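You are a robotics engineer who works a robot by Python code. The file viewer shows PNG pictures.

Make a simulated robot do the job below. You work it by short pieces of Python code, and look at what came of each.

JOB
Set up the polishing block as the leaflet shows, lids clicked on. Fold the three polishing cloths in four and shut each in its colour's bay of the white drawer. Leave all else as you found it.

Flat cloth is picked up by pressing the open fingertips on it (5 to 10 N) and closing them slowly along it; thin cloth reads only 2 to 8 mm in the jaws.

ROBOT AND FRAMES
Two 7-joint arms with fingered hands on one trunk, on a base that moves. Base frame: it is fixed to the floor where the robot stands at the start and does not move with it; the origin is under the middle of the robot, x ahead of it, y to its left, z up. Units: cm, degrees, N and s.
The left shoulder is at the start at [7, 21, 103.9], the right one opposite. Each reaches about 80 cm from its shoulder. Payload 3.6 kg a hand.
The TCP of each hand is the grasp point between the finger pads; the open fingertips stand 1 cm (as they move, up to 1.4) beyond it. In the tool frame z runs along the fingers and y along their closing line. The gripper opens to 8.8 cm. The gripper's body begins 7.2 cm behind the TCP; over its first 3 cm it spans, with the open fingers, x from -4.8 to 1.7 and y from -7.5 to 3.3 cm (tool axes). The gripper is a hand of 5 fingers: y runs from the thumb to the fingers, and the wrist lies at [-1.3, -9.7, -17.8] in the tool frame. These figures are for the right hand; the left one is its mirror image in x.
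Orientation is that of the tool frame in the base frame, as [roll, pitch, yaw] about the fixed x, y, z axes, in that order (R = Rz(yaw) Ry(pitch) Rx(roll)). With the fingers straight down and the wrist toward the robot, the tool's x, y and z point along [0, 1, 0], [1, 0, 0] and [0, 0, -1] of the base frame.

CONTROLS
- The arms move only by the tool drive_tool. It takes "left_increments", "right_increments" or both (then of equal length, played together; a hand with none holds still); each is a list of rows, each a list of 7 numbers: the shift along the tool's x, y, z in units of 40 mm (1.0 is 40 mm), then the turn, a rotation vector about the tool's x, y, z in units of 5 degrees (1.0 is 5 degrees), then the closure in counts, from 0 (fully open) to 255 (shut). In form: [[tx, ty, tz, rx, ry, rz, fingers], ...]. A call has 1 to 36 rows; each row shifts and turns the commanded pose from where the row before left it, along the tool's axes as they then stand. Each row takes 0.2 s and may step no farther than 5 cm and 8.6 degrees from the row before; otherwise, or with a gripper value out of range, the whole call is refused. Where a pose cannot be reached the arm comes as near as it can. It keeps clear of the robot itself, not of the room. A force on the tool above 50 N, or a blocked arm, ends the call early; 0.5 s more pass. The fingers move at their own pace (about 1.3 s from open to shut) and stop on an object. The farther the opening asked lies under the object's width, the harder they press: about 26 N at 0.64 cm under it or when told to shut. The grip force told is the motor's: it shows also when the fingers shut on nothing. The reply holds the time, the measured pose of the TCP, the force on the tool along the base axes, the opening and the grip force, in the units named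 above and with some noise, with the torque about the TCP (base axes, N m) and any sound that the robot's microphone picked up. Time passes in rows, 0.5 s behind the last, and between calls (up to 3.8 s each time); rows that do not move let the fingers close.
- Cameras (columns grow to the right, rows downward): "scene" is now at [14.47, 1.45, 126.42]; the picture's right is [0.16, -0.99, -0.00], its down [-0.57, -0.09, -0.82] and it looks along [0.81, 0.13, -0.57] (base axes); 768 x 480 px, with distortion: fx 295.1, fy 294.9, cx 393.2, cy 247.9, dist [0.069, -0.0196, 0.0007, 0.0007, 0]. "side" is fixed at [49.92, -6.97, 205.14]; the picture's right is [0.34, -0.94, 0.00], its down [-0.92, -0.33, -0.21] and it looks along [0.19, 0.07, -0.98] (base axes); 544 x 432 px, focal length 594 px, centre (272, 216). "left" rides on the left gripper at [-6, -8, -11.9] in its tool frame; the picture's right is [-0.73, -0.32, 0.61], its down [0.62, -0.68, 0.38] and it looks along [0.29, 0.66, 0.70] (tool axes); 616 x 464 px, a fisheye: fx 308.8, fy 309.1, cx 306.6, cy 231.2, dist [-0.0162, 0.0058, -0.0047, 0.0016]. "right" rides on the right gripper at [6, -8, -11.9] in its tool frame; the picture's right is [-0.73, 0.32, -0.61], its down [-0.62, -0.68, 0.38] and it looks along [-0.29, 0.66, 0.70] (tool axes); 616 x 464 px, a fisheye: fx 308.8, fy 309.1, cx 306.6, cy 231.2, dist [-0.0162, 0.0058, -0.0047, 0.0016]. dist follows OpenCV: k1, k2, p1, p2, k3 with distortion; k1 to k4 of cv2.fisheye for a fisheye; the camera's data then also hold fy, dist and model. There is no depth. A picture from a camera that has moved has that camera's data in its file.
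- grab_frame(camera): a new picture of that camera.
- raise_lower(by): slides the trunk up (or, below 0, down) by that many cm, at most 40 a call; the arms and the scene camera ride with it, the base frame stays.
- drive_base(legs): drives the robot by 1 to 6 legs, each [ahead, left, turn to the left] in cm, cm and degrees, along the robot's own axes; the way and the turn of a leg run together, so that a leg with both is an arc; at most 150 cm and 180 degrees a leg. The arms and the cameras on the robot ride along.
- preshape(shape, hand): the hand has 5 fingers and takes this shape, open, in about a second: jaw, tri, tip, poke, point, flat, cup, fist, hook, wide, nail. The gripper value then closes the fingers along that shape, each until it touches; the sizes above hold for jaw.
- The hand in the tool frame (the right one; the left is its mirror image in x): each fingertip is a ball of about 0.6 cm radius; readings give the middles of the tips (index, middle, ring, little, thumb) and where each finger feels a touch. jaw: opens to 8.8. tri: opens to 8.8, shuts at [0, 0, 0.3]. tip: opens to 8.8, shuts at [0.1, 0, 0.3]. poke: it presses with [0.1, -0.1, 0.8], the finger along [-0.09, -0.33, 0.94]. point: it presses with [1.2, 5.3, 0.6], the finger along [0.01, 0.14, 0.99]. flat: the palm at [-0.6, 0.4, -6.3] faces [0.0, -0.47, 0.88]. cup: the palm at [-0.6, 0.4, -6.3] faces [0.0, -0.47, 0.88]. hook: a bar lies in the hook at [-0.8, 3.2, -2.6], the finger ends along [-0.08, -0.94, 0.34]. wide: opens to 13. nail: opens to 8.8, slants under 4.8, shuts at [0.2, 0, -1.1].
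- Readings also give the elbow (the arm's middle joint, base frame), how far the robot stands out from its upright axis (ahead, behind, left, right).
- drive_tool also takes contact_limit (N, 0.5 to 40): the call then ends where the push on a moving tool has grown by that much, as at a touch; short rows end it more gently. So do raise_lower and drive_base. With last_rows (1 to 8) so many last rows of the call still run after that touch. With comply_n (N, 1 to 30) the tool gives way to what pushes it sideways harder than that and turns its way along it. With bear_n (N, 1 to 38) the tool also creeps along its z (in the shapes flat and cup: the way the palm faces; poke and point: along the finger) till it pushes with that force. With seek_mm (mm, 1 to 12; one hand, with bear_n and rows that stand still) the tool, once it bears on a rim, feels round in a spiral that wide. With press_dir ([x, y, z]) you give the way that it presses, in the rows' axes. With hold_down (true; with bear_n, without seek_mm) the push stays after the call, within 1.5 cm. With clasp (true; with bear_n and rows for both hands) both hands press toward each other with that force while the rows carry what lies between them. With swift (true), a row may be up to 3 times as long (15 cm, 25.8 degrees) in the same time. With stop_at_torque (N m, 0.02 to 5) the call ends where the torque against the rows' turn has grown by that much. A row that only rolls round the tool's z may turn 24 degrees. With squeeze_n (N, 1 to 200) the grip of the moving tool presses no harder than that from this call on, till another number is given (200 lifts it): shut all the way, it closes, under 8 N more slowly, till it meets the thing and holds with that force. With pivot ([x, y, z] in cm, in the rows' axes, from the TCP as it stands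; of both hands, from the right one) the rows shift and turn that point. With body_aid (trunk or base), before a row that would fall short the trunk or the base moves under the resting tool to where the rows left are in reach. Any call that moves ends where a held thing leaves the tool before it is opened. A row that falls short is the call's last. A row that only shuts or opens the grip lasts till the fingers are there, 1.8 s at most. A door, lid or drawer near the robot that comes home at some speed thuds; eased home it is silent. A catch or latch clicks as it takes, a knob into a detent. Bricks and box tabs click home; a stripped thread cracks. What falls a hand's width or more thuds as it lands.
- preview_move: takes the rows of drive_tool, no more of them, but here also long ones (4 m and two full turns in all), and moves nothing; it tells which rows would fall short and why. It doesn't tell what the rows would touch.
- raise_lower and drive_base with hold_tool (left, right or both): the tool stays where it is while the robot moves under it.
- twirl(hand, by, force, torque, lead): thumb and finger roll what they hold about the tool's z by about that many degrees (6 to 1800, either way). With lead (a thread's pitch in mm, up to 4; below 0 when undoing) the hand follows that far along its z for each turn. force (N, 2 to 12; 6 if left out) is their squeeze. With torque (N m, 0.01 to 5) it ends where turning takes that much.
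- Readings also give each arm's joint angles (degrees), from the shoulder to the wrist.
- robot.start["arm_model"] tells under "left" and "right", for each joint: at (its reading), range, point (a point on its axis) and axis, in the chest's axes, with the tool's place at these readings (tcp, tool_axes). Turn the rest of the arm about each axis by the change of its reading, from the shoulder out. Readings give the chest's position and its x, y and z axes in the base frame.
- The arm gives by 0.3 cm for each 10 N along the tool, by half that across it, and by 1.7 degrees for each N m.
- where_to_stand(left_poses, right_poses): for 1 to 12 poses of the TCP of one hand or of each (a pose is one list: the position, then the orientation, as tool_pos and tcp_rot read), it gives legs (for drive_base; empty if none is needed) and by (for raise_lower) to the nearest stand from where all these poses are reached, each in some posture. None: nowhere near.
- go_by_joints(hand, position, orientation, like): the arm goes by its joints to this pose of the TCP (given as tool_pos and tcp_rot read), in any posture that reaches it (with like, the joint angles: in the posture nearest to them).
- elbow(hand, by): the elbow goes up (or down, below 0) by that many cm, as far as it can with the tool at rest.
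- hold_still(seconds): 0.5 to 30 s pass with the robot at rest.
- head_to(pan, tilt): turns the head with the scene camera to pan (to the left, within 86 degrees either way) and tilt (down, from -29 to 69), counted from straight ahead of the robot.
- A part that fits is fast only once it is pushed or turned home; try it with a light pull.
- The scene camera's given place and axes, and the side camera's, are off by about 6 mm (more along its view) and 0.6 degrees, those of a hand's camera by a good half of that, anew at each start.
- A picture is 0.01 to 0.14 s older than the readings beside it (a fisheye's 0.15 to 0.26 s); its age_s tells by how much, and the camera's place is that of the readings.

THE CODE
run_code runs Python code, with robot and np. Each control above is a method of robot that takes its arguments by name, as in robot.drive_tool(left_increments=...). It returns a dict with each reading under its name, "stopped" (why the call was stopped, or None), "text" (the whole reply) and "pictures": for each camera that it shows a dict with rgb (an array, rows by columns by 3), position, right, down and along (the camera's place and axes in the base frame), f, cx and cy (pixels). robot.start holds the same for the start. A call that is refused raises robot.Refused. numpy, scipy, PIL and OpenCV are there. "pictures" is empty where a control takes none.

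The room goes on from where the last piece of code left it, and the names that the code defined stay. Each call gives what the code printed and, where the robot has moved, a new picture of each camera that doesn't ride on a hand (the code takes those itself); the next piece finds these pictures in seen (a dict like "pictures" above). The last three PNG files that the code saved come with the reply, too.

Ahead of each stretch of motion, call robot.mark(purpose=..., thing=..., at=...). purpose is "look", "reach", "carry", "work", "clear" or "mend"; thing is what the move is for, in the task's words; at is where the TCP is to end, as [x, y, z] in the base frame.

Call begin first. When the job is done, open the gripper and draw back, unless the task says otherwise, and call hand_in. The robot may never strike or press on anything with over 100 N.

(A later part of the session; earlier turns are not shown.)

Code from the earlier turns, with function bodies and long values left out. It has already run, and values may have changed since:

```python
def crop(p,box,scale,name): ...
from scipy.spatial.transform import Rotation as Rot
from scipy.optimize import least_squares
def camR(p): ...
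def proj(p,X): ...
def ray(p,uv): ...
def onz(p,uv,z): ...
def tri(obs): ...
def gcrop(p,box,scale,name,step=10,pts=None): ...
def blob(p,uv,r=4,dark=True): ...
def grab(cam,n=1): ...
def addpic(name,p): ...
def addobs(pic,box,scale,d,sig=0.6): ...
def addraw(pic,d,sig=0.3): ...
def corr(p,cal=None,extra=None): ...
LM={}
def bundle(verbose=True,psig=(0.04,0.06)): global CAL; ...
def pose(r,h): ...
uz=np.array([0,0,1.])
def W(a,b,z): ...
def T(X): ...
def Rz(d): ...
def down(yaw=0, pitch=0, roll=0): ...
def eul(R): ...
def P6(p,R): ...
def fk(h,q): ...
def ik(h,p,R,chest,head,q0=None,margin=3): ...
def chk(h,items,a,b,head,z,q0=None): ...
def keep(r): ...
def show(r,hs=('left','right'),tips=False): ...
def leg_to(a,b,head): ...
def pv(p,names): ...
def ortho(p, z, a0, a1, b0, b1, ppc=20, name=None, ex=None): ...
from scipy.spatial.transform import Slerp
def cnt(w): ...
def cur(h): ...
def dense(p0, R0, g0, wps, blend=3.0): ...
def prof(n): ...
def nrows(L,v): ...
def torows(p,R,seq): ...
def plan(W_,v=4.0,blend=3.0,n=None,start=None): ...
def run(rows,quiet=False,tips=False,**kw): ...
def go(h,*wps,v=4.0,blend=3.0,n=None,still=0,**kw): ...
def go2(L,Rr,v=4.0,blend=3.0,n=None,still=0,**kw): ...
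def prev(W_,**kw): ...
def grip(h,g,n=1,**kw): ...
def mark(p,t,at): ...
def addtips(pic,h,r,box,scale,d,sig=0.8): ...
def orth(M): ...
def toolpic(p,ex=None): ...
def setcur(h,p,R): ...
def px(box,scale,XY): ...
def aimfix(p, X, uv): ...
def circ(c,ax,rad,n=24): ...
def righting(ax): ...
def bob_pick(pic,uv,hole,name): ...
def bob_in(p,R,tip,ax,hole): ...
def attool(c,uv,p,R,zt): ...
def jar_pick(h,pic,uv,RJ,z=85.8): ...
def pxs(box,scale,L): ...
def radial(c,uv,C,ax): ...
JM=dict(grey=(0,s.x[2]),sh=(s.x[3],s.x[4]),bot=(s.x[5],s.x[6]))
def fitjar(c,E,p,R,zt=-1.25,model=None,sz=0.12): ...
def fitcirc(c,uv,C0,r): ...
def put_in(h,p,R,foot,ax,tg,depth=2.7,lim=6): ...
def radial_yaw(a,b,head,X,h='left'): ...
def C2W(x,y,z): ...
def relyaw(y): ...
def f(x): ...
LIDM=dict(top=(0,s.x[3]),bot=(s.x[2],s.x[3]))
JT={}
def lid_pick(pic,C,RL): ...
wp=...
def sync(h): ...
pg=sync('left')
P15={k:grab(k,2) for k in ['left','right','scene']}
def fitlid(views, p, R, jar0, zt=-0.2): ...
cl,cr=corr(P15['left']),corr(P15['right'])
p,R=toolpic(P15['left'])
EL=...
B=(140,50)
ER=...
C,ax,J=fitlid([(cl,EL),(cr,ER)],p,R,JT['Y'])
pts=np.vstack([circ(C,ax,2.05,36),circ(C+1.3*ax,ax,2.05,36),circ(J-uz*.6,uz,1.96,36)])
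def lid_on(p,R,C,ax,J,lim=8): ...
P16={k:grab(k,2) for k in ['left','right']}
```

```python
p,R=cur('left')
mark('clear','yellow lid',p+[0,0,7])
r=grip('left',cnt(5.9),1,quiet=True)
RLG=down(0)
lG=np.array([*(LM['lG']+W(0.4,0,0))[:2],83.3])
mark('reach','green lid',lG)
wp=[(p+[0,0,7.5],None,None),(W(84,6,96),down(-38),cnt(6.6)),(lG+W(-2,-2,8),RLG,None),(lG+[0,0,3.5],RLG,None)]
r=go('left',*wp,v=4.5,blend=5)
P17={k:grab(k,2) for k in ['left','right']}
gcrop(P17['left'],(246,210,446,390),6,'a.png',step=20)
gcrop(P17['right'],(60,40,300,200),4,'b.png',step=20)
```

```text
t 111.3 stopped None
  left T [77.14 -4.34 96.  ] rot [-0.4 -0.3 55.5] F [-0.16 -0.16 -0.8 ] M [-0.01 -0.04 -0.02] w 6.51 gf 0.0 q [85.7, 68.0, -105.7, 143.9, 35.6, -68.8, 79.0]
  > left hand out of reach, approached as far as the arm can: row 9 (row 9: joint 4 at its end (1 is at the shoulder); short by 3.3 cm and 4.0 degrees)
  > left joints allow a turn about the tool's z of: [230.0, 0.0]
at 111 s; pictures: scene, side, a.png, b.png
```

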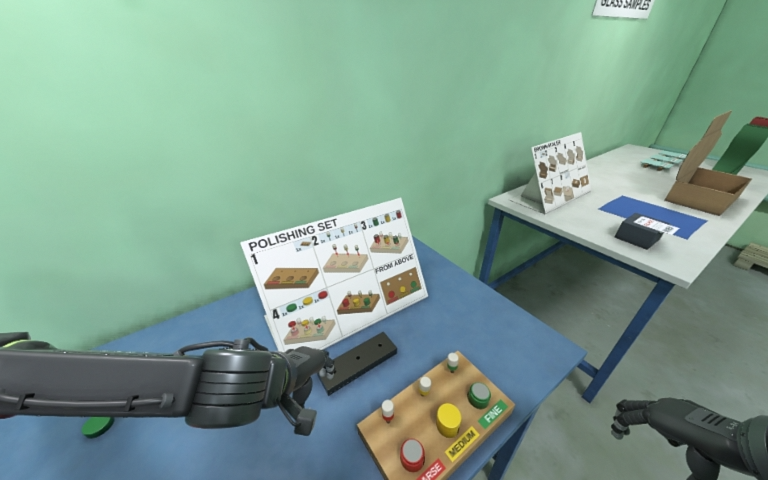

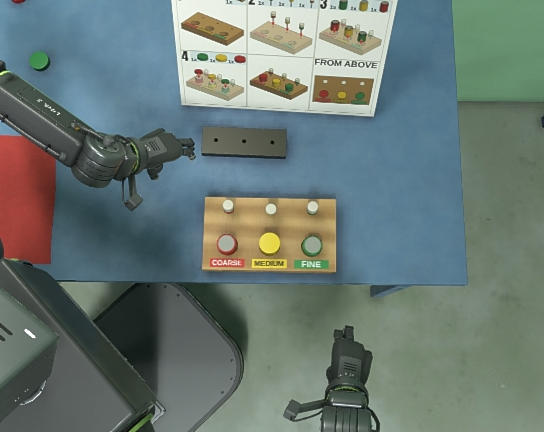

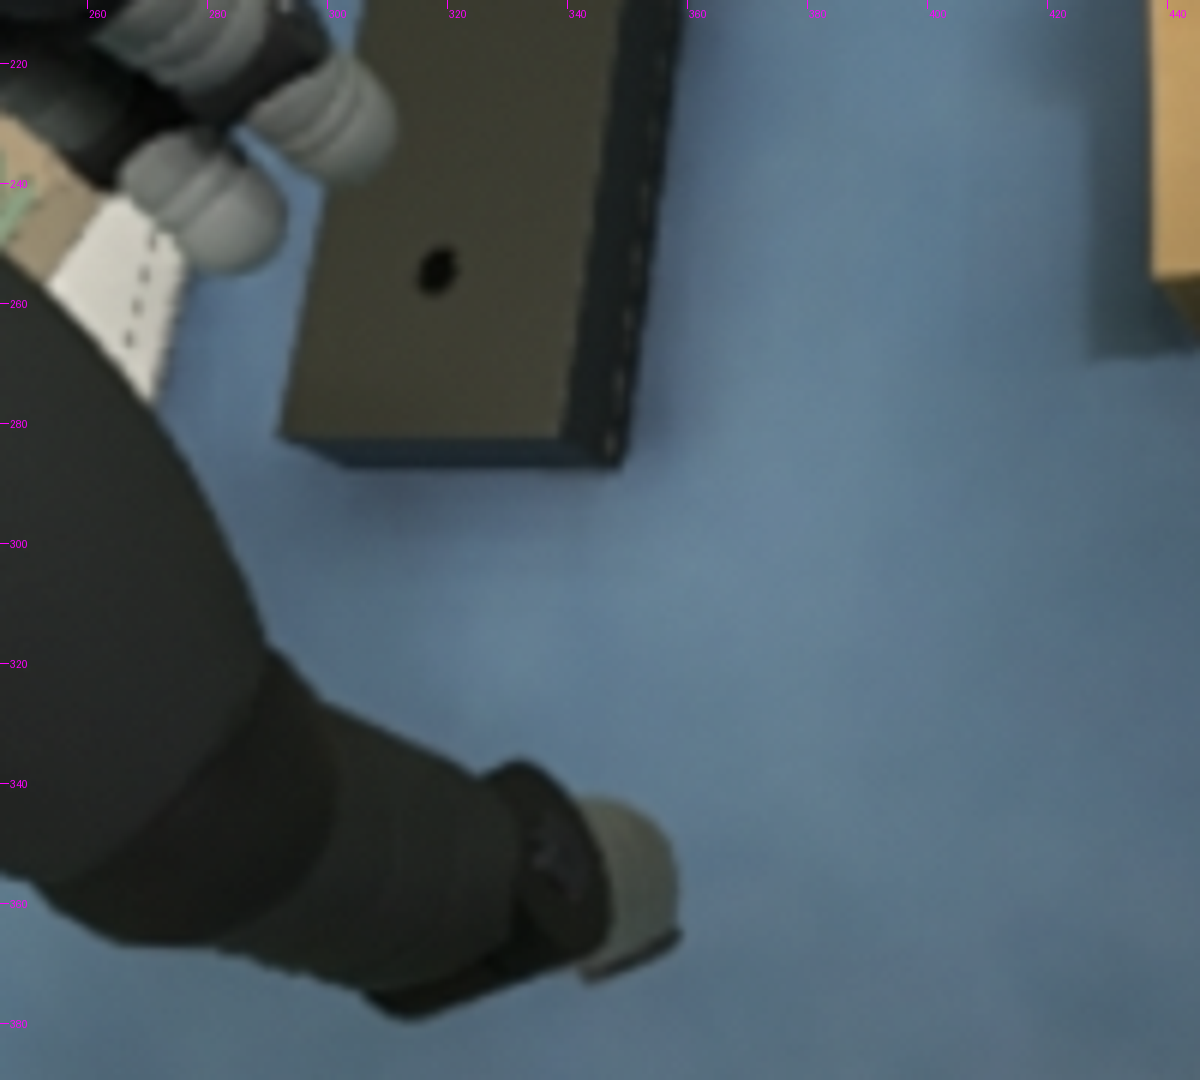

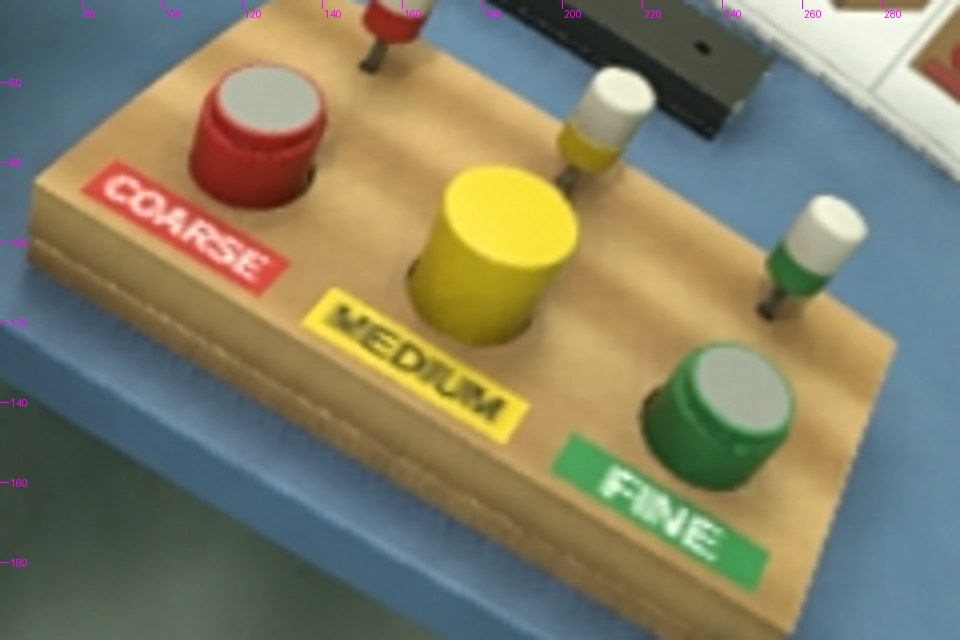

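```python
def ok(rows):
    t=robot.preview_move(**{h+'_increments':rows[h][:36] for h in rows})['text']
    if not t.startswith('every row is in reach'): raise RuntimeError(t)
def gos(h,*wps,v=4.0,blend=3.0,n=None,**kw):
    rows=plan({h:wps},v,blend,n); ok(rows); return run(rows,**kw)
def gos2(L,Rr,v=4.0,blend=3.0,n=None,**kw):
    rows=plan({'left':L,'right':Rr},v,blend,n); ok(rows); return run(rows,**kw)
sync('left')
wp=[(W(90,5,95),down(-35),cnt(6.6)),(lG+W(-2,-2,8),RLG,None),(lG+[0,0,3.5],RLG,None)]
r=gos('left',*wp,v=4.5,blend=5)
P17={k:grab(k,2) for k in ['left']}
gcrop(P17['left'],(246,210,446,390),6,'a.png',step=20)
gcrop(P17['left'],(0,0,616,464),2,'b.png',step=20)
```

```text
t 115.1 stopped None
  left T [104.62  27.8   86.77] rot [-0.3 -0.1 -0.1] F [0.03 0.09 0.6 ] M [ 0.02  0.02 -0.01] w 6.65 gf 0.1 q [80.5, 101.3, -115.0, 101.4, 38.3, -38.4, 80.4]
  > left joints allow a turn about the tool's z of: [20.0, -90.0]
at 115 s; pictures: scene, side, a.png, b.png
```

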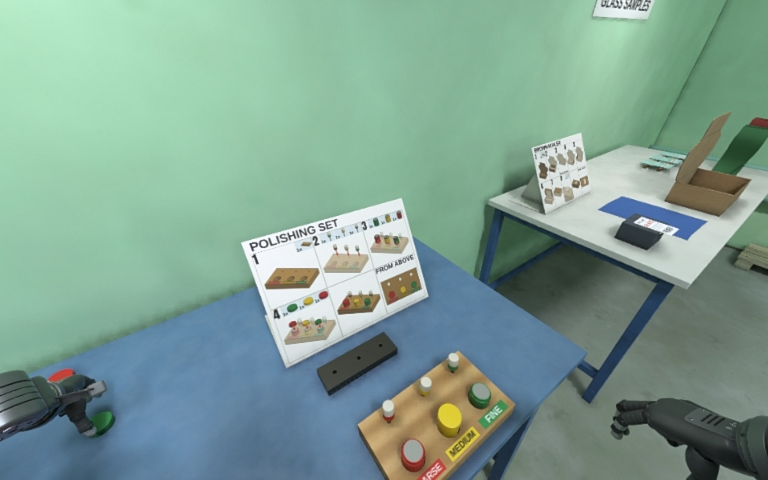

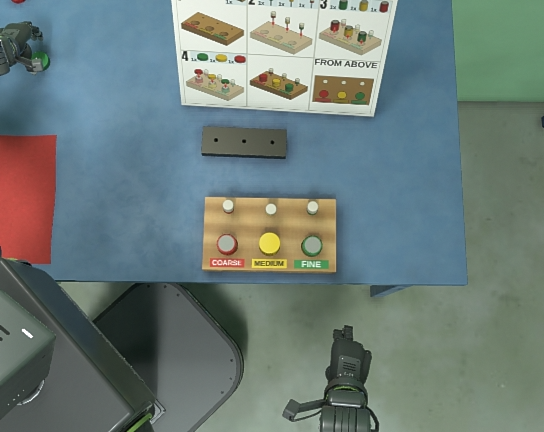

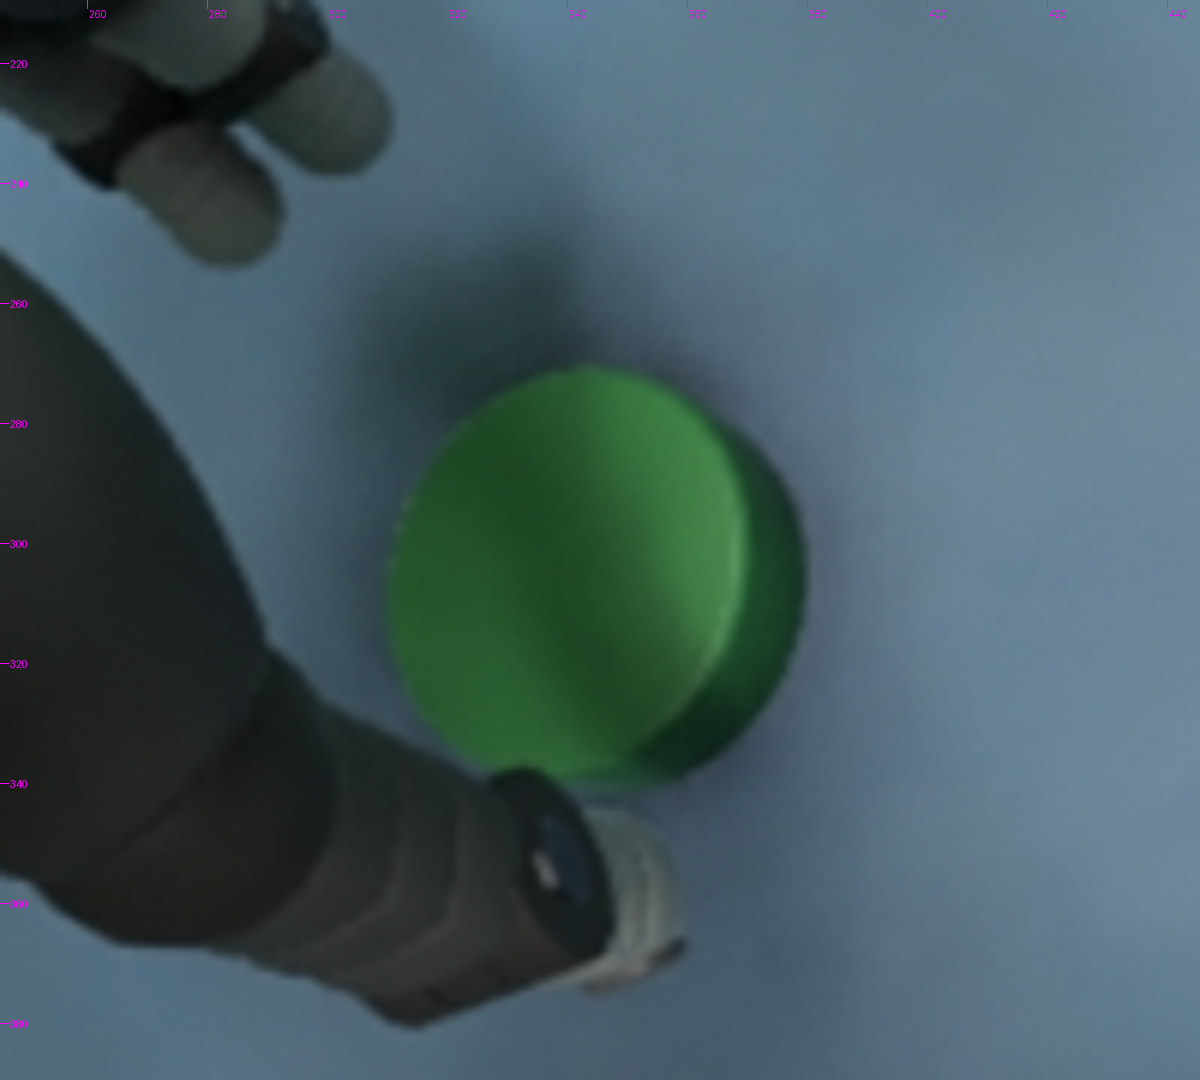

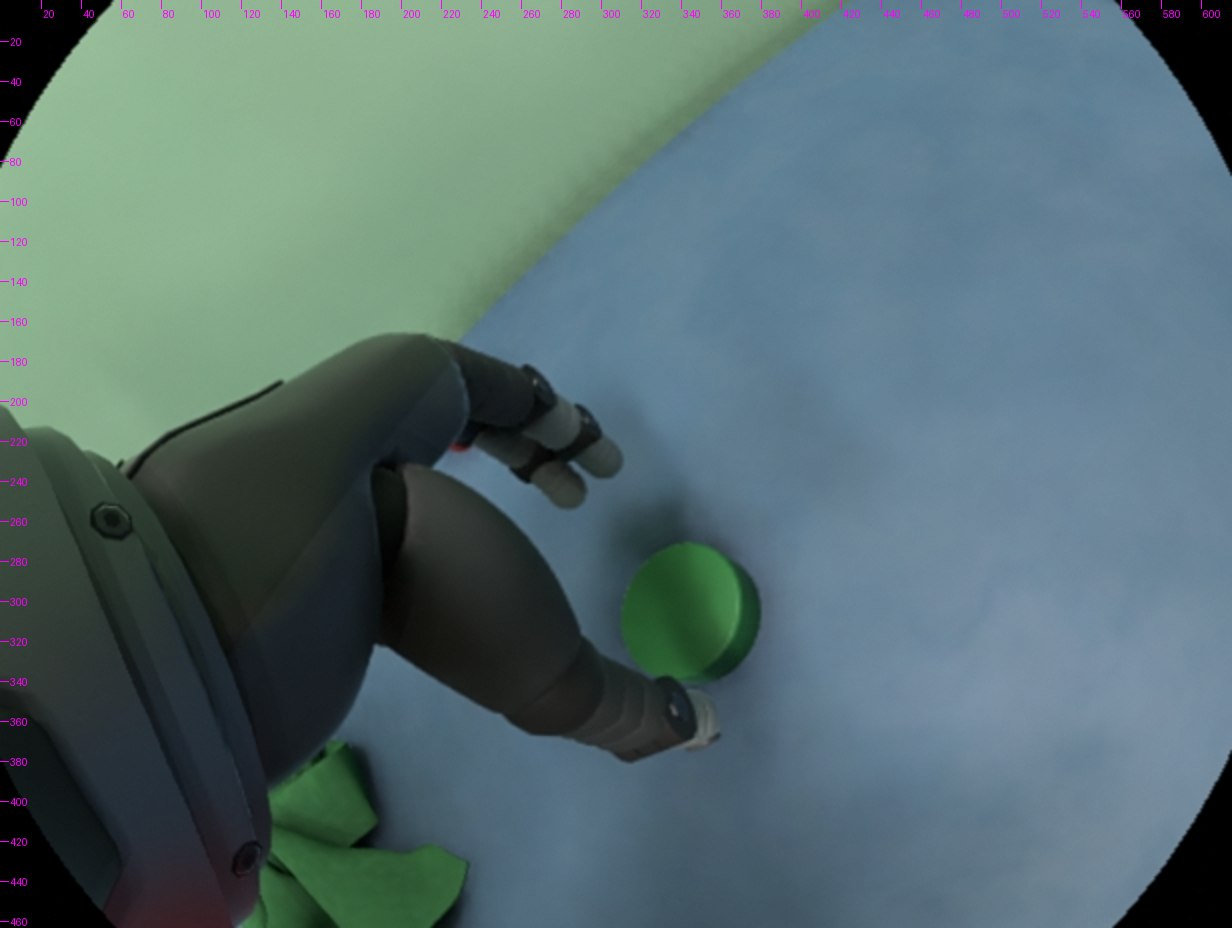

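```python
c=corr(P17['left'])
C=fitcirc(c,pxs((246,210),6,[(387,590),(402,510),(455,430),(530,378),(595,366),(665,388),(725,445),(750,540),(733,630),(685,708),(620,760),(415,690)]),np.array([*LM['lG'][:2],83.55]),2.05); print(T(C))
g=lid_pick(P17['left'],C,RLG)
RJG=down(-88)
tgt=JT['G']+[0,0,0.9+1.15]+RJG@np.array([0.1,0.6,0])
mark('carry','green lid',JT['G']+[0,0,0.5])
sync('left')
wp=[(g+[0,0,5]+W(-1,-2,0),None,None),(W(90,3,94.5),down(-35),None),(W(76,-16,95.5),down(-65),None),(np.array([tgt[0],tgt[1],95.5])+W(1,1.5,0),RJG,None),(tgt+[0,0,2],RJG,None),(tgt,RJG,None)]
r=gos('left',*wp,v=4.5,blend=6,tips=True)
P18={k:grab(k,2) for k in ['left','right']}
gcrop(P18['left'],(246,220,406,370),7,'a.png',step=20)
gcrop(P18['right'],(200,80,300,170),10,'b.png',step=20)
```

```text
[104.58  28.08  83.55]
t 117.3 stopped None
  left T [104.81  28.18  83.32] rot [ 0.2 -0.  -0.2] F [-0.67 -0.4   0.  ] M [ 0.02 -0.01  0.01] w 6.65 gf 0.0 q [78.5, 96.7, -119.7, 96.5, 33.6, -33.7, 88.2]
  > left joints allow a turn about the tool's z of: [20.0, -120.0]
t 119.1 stopped None
  left T [104.83  28.19  83.35] rot [ 0.2 -0.  -0.2] F [-0.05  1.08  0.3 ] M [-0.02 -0.06  0.01] w 3.59 gf 7.9 q [78.5, 96.7, -119.6, 96.5, 33.6, -33.7, 88.1]
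   tips [[-0.76, 1.86, 0.43], [0.68, 2.22, 0.31], [2.08, -0.64, -4.66], [3.04, -0.76, -5.21], [-0.01, -3.13, 0.29]]
  > left_mean force: [0.06, 0.06, 0.13]
  > left_touch: [[-0.56, 1.38, 0.43], -, -, -, [0.01, -2.68, 0.36]]
  > right_mean force: [0.22, 0.03, -0.12]
  > left joints allow a turn about the tool's z of: [20.0, -120.0]
t 124.6 stopped None
  left T [ 63.28 -31.95  90.28] rot [-0.1  0.1 88.1] F [ 0.32 -0.   -0.2 ] M [-0.01  0.01  0.02] w 3.23 gf 9.7 q [81.8, 10.7, -104.7, 92.1, 49.0, -49.7, 57.4]
   tips [[-0.67, 1.82, 0.24], [0.73, 2.15, 0.3], [2.06, -0.34, -5.51], [3.09, -0.53, -5.97], [-0.01, -2.76, 0.25]]
  > left_touch: [[-0.44, 1.45, 0.4], [0.57, 1.75, 0.25], -, -, [0.04, -2.4, 0.35]]
  > left joints allow a turn about the tool's z of: [90.0, -80.0]
at 125 s; pictures: scene, side, a.png, b.png
```

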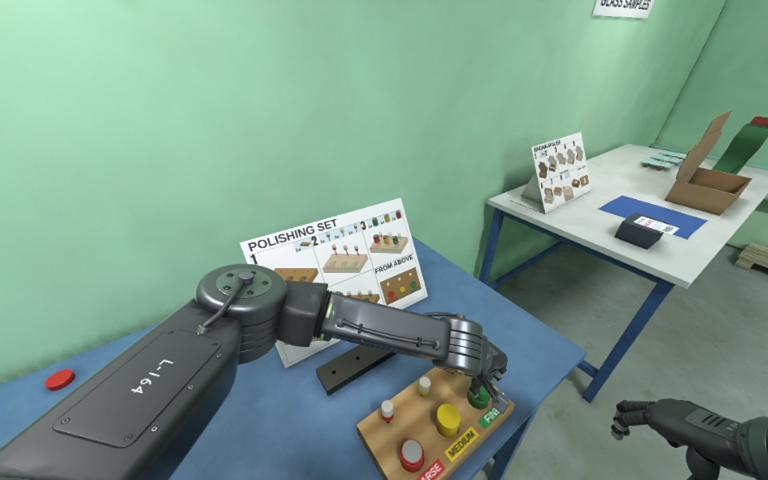

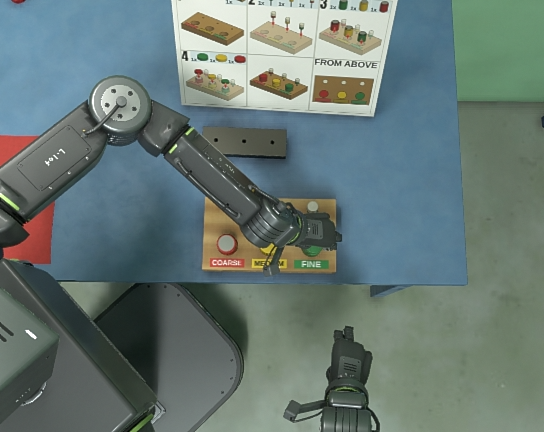

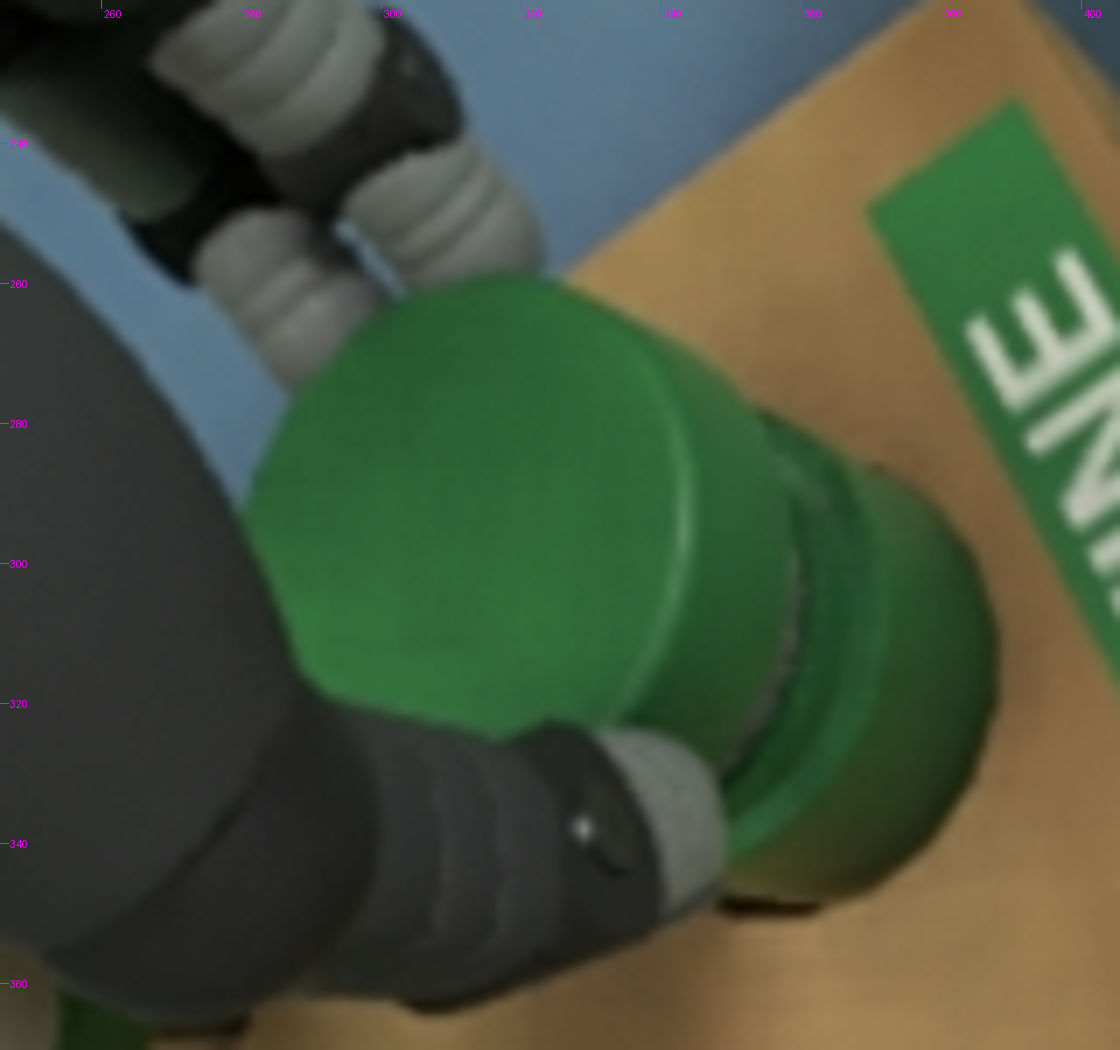

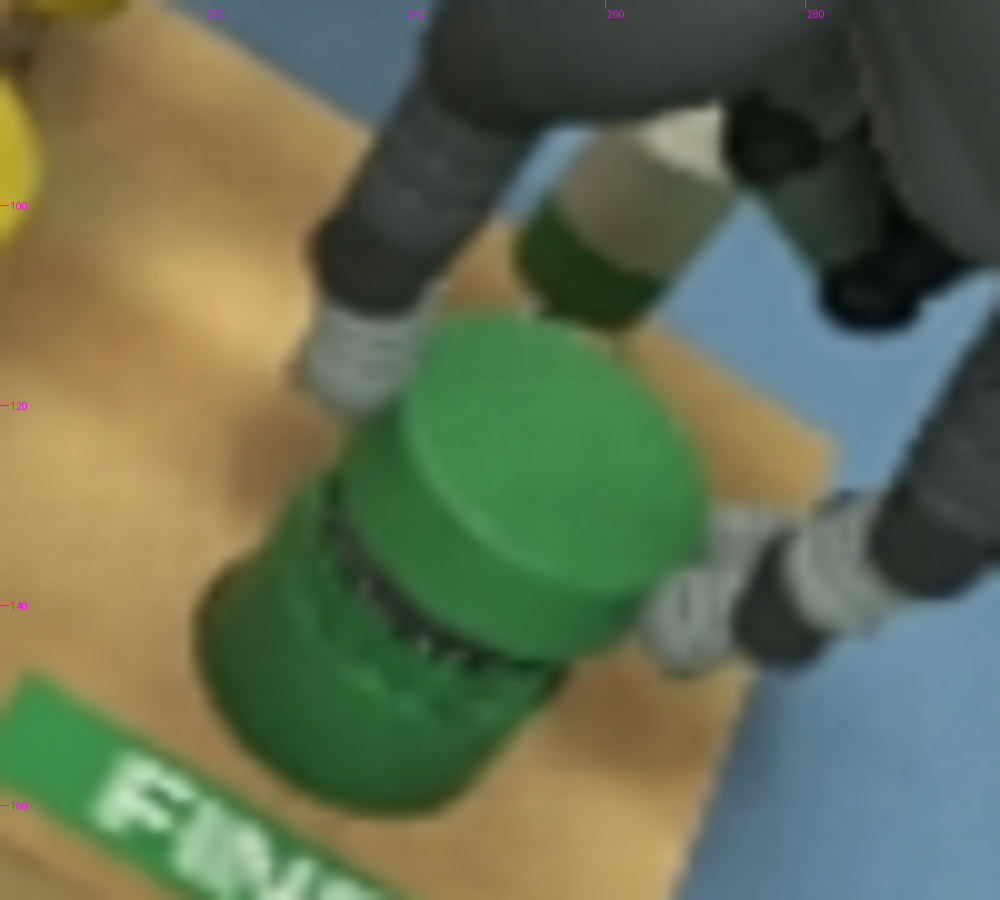

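```python
cl,cr=corr(P18['left']),corr(P18['right']); p,R=toolpic(P18['left'])
B=(246,220); EL=dict(top=pxs(B,7,[(245,510),(280,420),(440,282),(510,273),(575,293),(640,350),(682,440),(692,520),(678,600),(645,675),(605,722)]),bot=pxs(B,7,[(760,420),(787,500),(788,590),(770,670),(735,740)]),sh=pxs(B,7,[(885,540),(888,610),(872,710),(835,785),(790,830),(735,860)]))
B=(200,80); ER=dict(top=pxs(B,10,[(405,400),(435,330),(490,311),(570,333),(650,390),(705,490),(690,560),(610,592),(540,578),(470,525),(420,460)]),bot=pxs(B,10,[(340,480),(352,535),(400,590),(460,635),(540,662)]),sh=pxs(B,10,[(278,560),(300,630),(350,685),(420,727),(480,738)]))
fitlid([(cl,EL)],p,R,JT['G'])
C,ax,J=fitlid([(cl,EL),(cr,ER)],p,R,JT['G'])
```

```text
in hand [ 0.15 -0.53 -0.23 -0.03 -0.02] shift [] rms 0.74 rim [ 63.25 -31.47  89.26] axis [-0.03  0.02 -1.  ] jar [ 63.24 -31.38  88.25] tool [ 63.16 -32.03  90.33]
in hand [ 0.14 -0.54 -0.26 -0.01 -0.04] shift [0.08 0.04 0.03] rms 0.84 rim [ 63.27 -31.44  89.3 ] axis [-0.    0.04 -1.  ] jar [ 63.23 -31.38  88.25] tool [ 63.16 -32.03  90.33]
at 125 s; pictures: none, as the robot has not moved
```

```python
mark('work','green lid',JT['G']+[0,0,0.3])
fT=lid_on(p,R,C,ax,J,lim=9)
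P19={k:grab(k,2) for k in ['left','right']}
gcrop(P19['left'],(246,220,406,370),5,'a.png',step=20)
gcrop(P19['right'],(200,80,300,170),8,'b.png',step=20)
```

```text
t 126.7 stopped stopped in row 8 (left hand): the force on the tool changed by as much as was asked; the commanded pose now lies on the row's line, as far along as the tool got
  left T [ 63.1  -31.71  89.16] rot [-1.8 -1.5 88.3] F [-0.33  1.17  1.9 ] M [ 0.02  0.02 -0.04] w 3.31 gf 14.4 q [80.1, 11.4, -105.6, 93.2, 43.5, -48.2, 60.7]
  > left_touch: [[-0.49, 1.45, 0.35], [0.7, 1.63, 0.2], -, -, [0.05, -2.54, 0.23]]
  > left joints allow a turn about the tool's z of: [20.0, -90.0]
  > stopped in row 8 (left hand): the force on the tool changed by as much as was asked; the commanded pose now lies on the row's line, as far along as the tool got
rim below jar top 0.1473084368673483
at 127 s; pictures: scene, side, a.png, b.png
```

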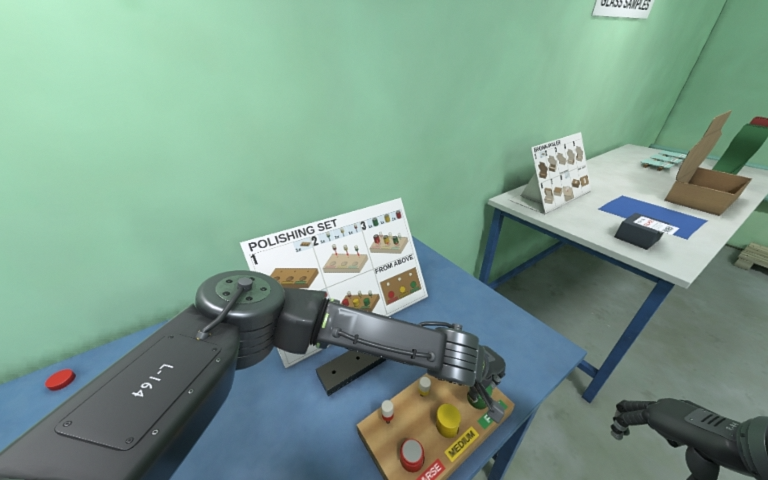

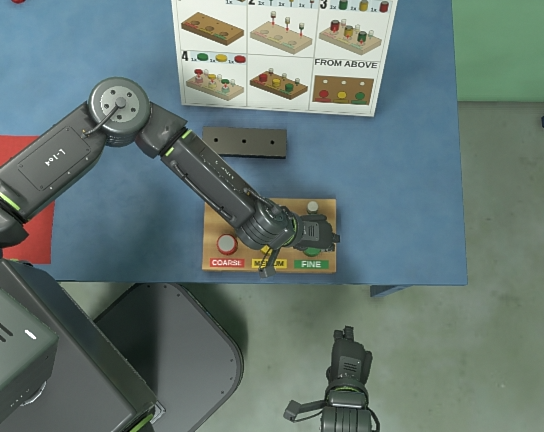

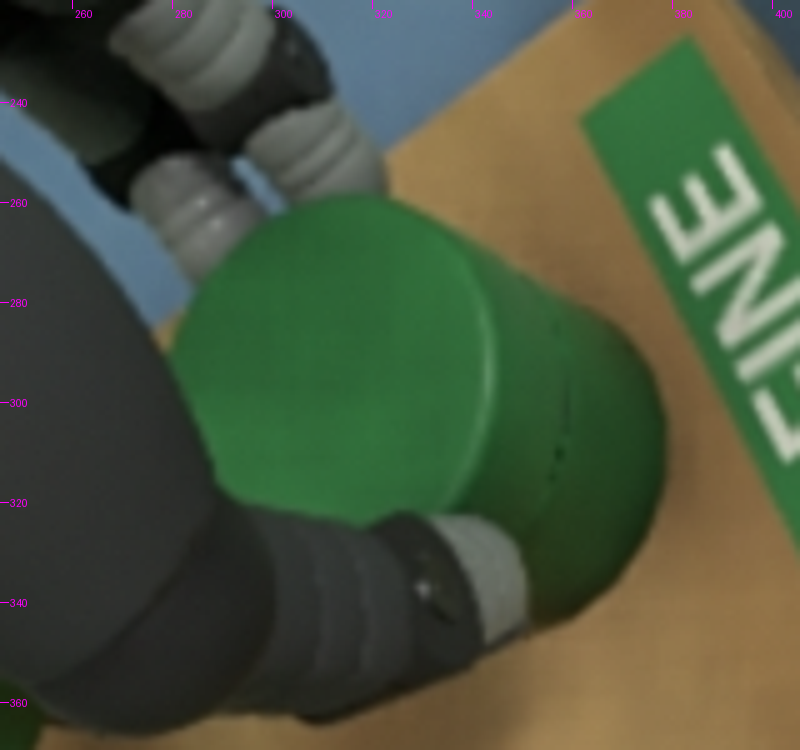

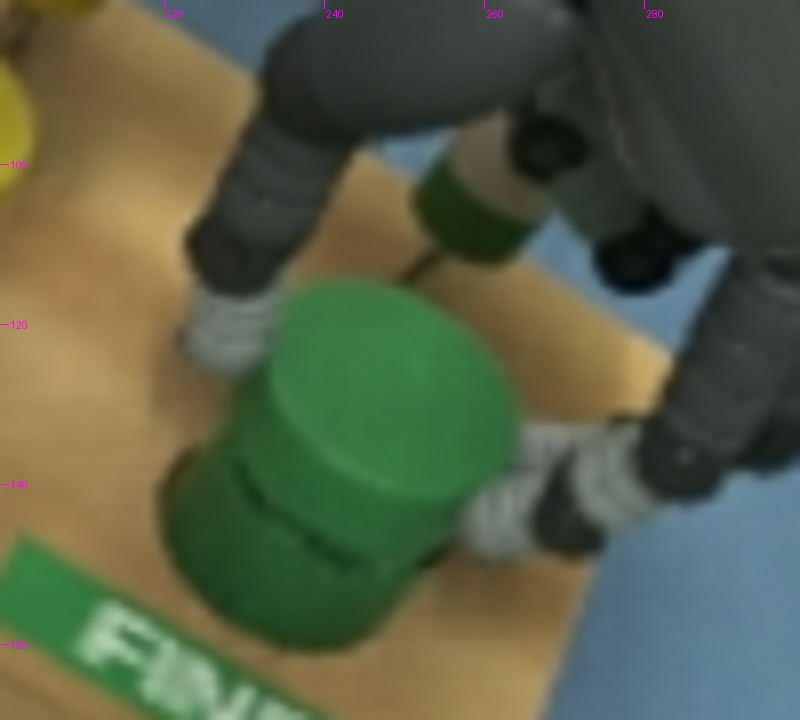

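```python
r=grip('left',255,4,bear_n=13)
print('rim below jar top',J[2]-(cur('left')[0]+cur('left')[1]@fT)[2])
P19={k:grab(k,2) for k in ['left','right']}
gcrop(P19['left'],(246,220,406,370),5,'a.png',step=20)
gcrop(P19['right'],(200,80,300,170),8,'b.png',step=20)
```

```text
t 127.9 stopped None
  left T [ 63.   -31.69  88.99] rot [-2.1 -1.8 88.3] F [-1.9   2.14 11.5 ] M [-0.04  0.01  0.03] w 3.38 gf 14.3 q [79.7, 11.3, -105.6, 92.6, 43.1, -47.8, 60.6]
  > left_mean force: [-1.37, 2.02, 8.62]
  > left_touch: [[-0.48, 1.35, 0.27], [0.66, 1.58, 0.25], -, -, [0.03, -2.49, 0.19]]
  > right_mean force: [-0.01, 0.22, 0.09]
  > left joints allow a turn about the tool's z of: [20.0, -90.0]
rim below jar top 0.3213674326442941
at 128 s; pictures: scene, side, a.png, b.png
```

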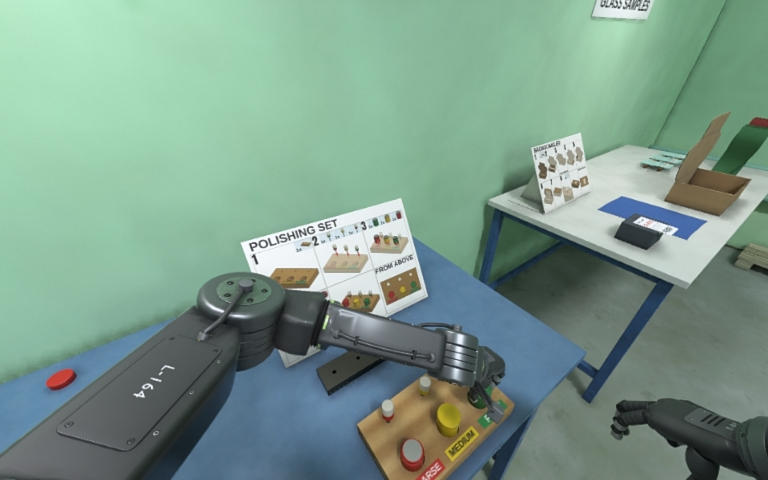

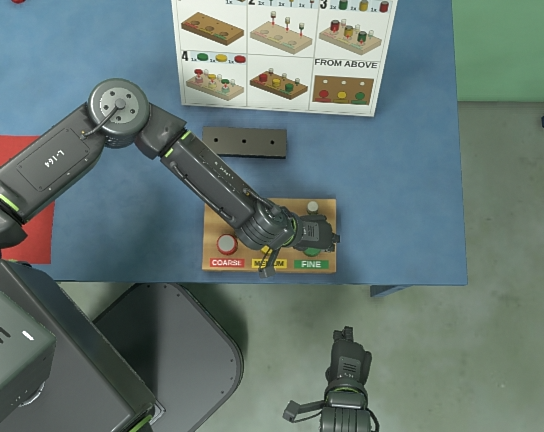

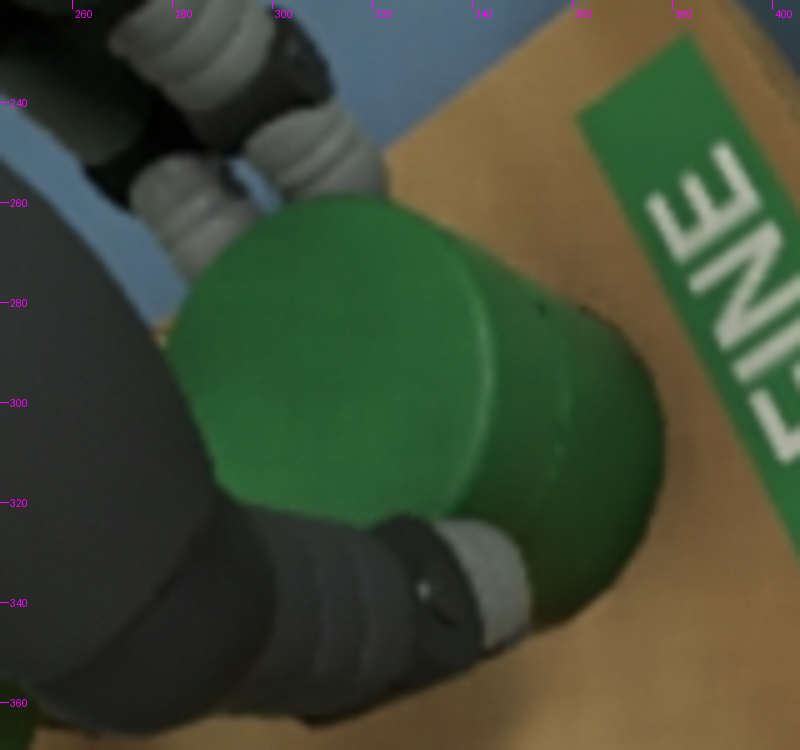

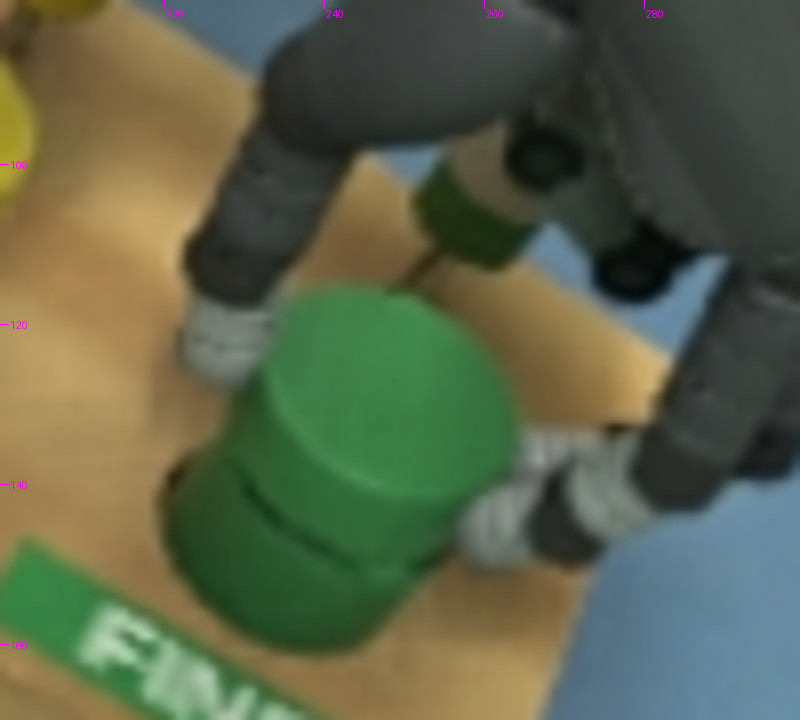

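```python
p,R=cur('left'); d=W(-0.09,0.12,0)
rows=torows(p,R,[(p+d*0.5,R,255),(p+d,R,255)]+[(p+d,R,255)]*3)
r=run({'left':rows},bear_n=16)
print('rim below jar top',J[2]-(cur('left')[0]+cur('left')[1]@fT)[2])
P19={k:grab(k,2) for k in ['left','right']}
gcrop(P19['left'],(246,220,406,370),5,'a.png',step=20)
gcrop(P19['right'],(200,80,300,170),8,'b.png',step=20)
```

```text
t 129.2 stopped None
  left T [ 63.03 -31.66  88.63] rot [-2.3 -1.6 88.1] F [ 1.81  0.33 12.5 ] M [-0.09 -0.04  0.07] w 3.38 gf 13.9 q [79.2, 11.3, -105.6, 92.6, 42.3, -47.8, 61.0]
  > left_mean force: [0.01, 0.07, 13.11]
  > left_touch: [[-0.51, 1.54, 0.31], [0.67, 1.58, 0.22], -, -, [-0.01, -2.5, 0.14]]
  > right_mean force: [0.22, -0.21, -0.18]
  > left joints allow a turn about the tool's z of: [20.0, -90.0]
rim below jar top 0.6806691790768014
at 129 s; pictures: scene, side, a.png, b.png
```

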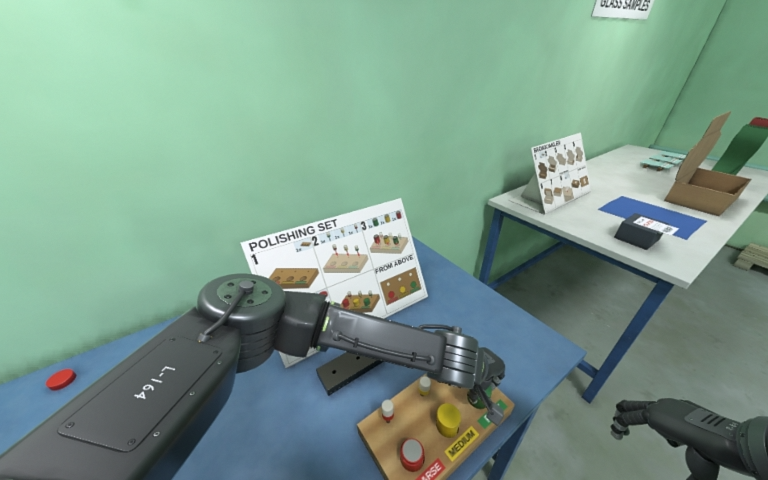

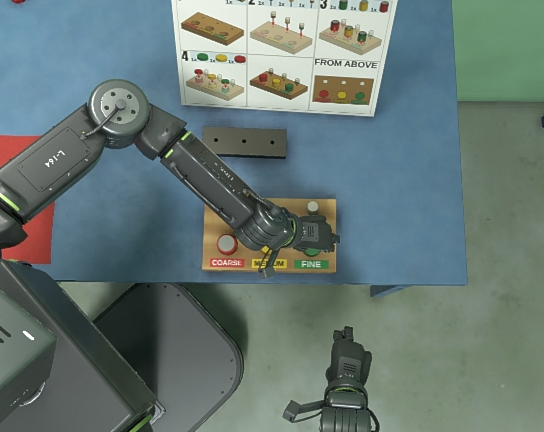

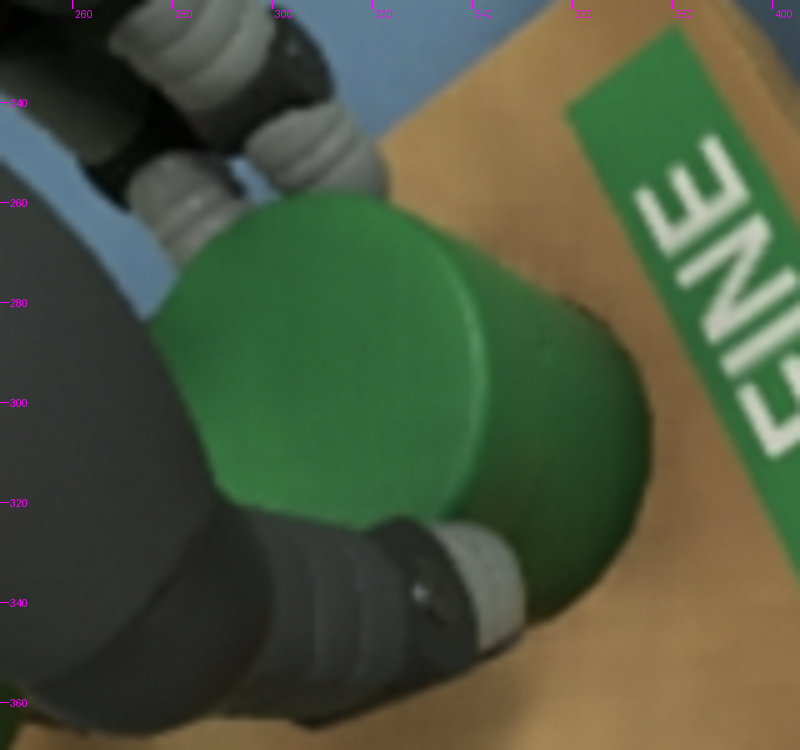

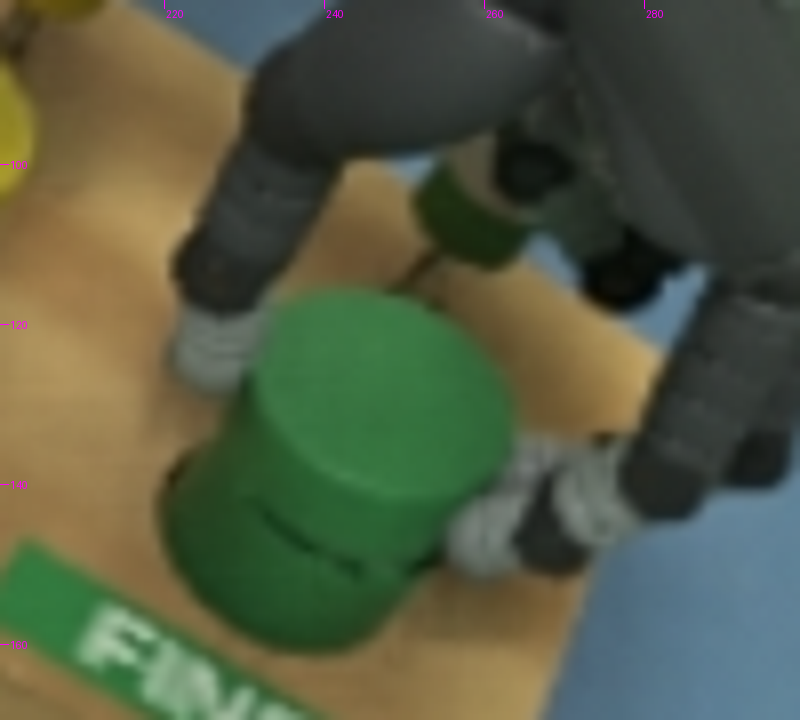

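```python
P19={k:grab(k,4) for k in ['left','right','scene']}
def enh(p,g=0.6):
    q=dict(p); q['rgb']=(255*(p['rgb']/255.)**g).astype(np.uint8); return q
def gain(p,k=2.0):
    q=dict(p); q['rgb']=np.clip(p['rgb'].astype(float)*k,0,255).astype(np.uint8); return q
gcrop(gain(P19['left'],1.9),(246,220,406,370),7,'a.png',step=20)
gcrop(gain(P19['right'],1.8),(200,80,300,170),10,'b.png',step=20)
gcrop(gain(P19['scene'],1.8),(455,365,515,420),14,'c.png',step=20)
```

```text
at 129 s; pictures: a.png, b.png, c.png
```

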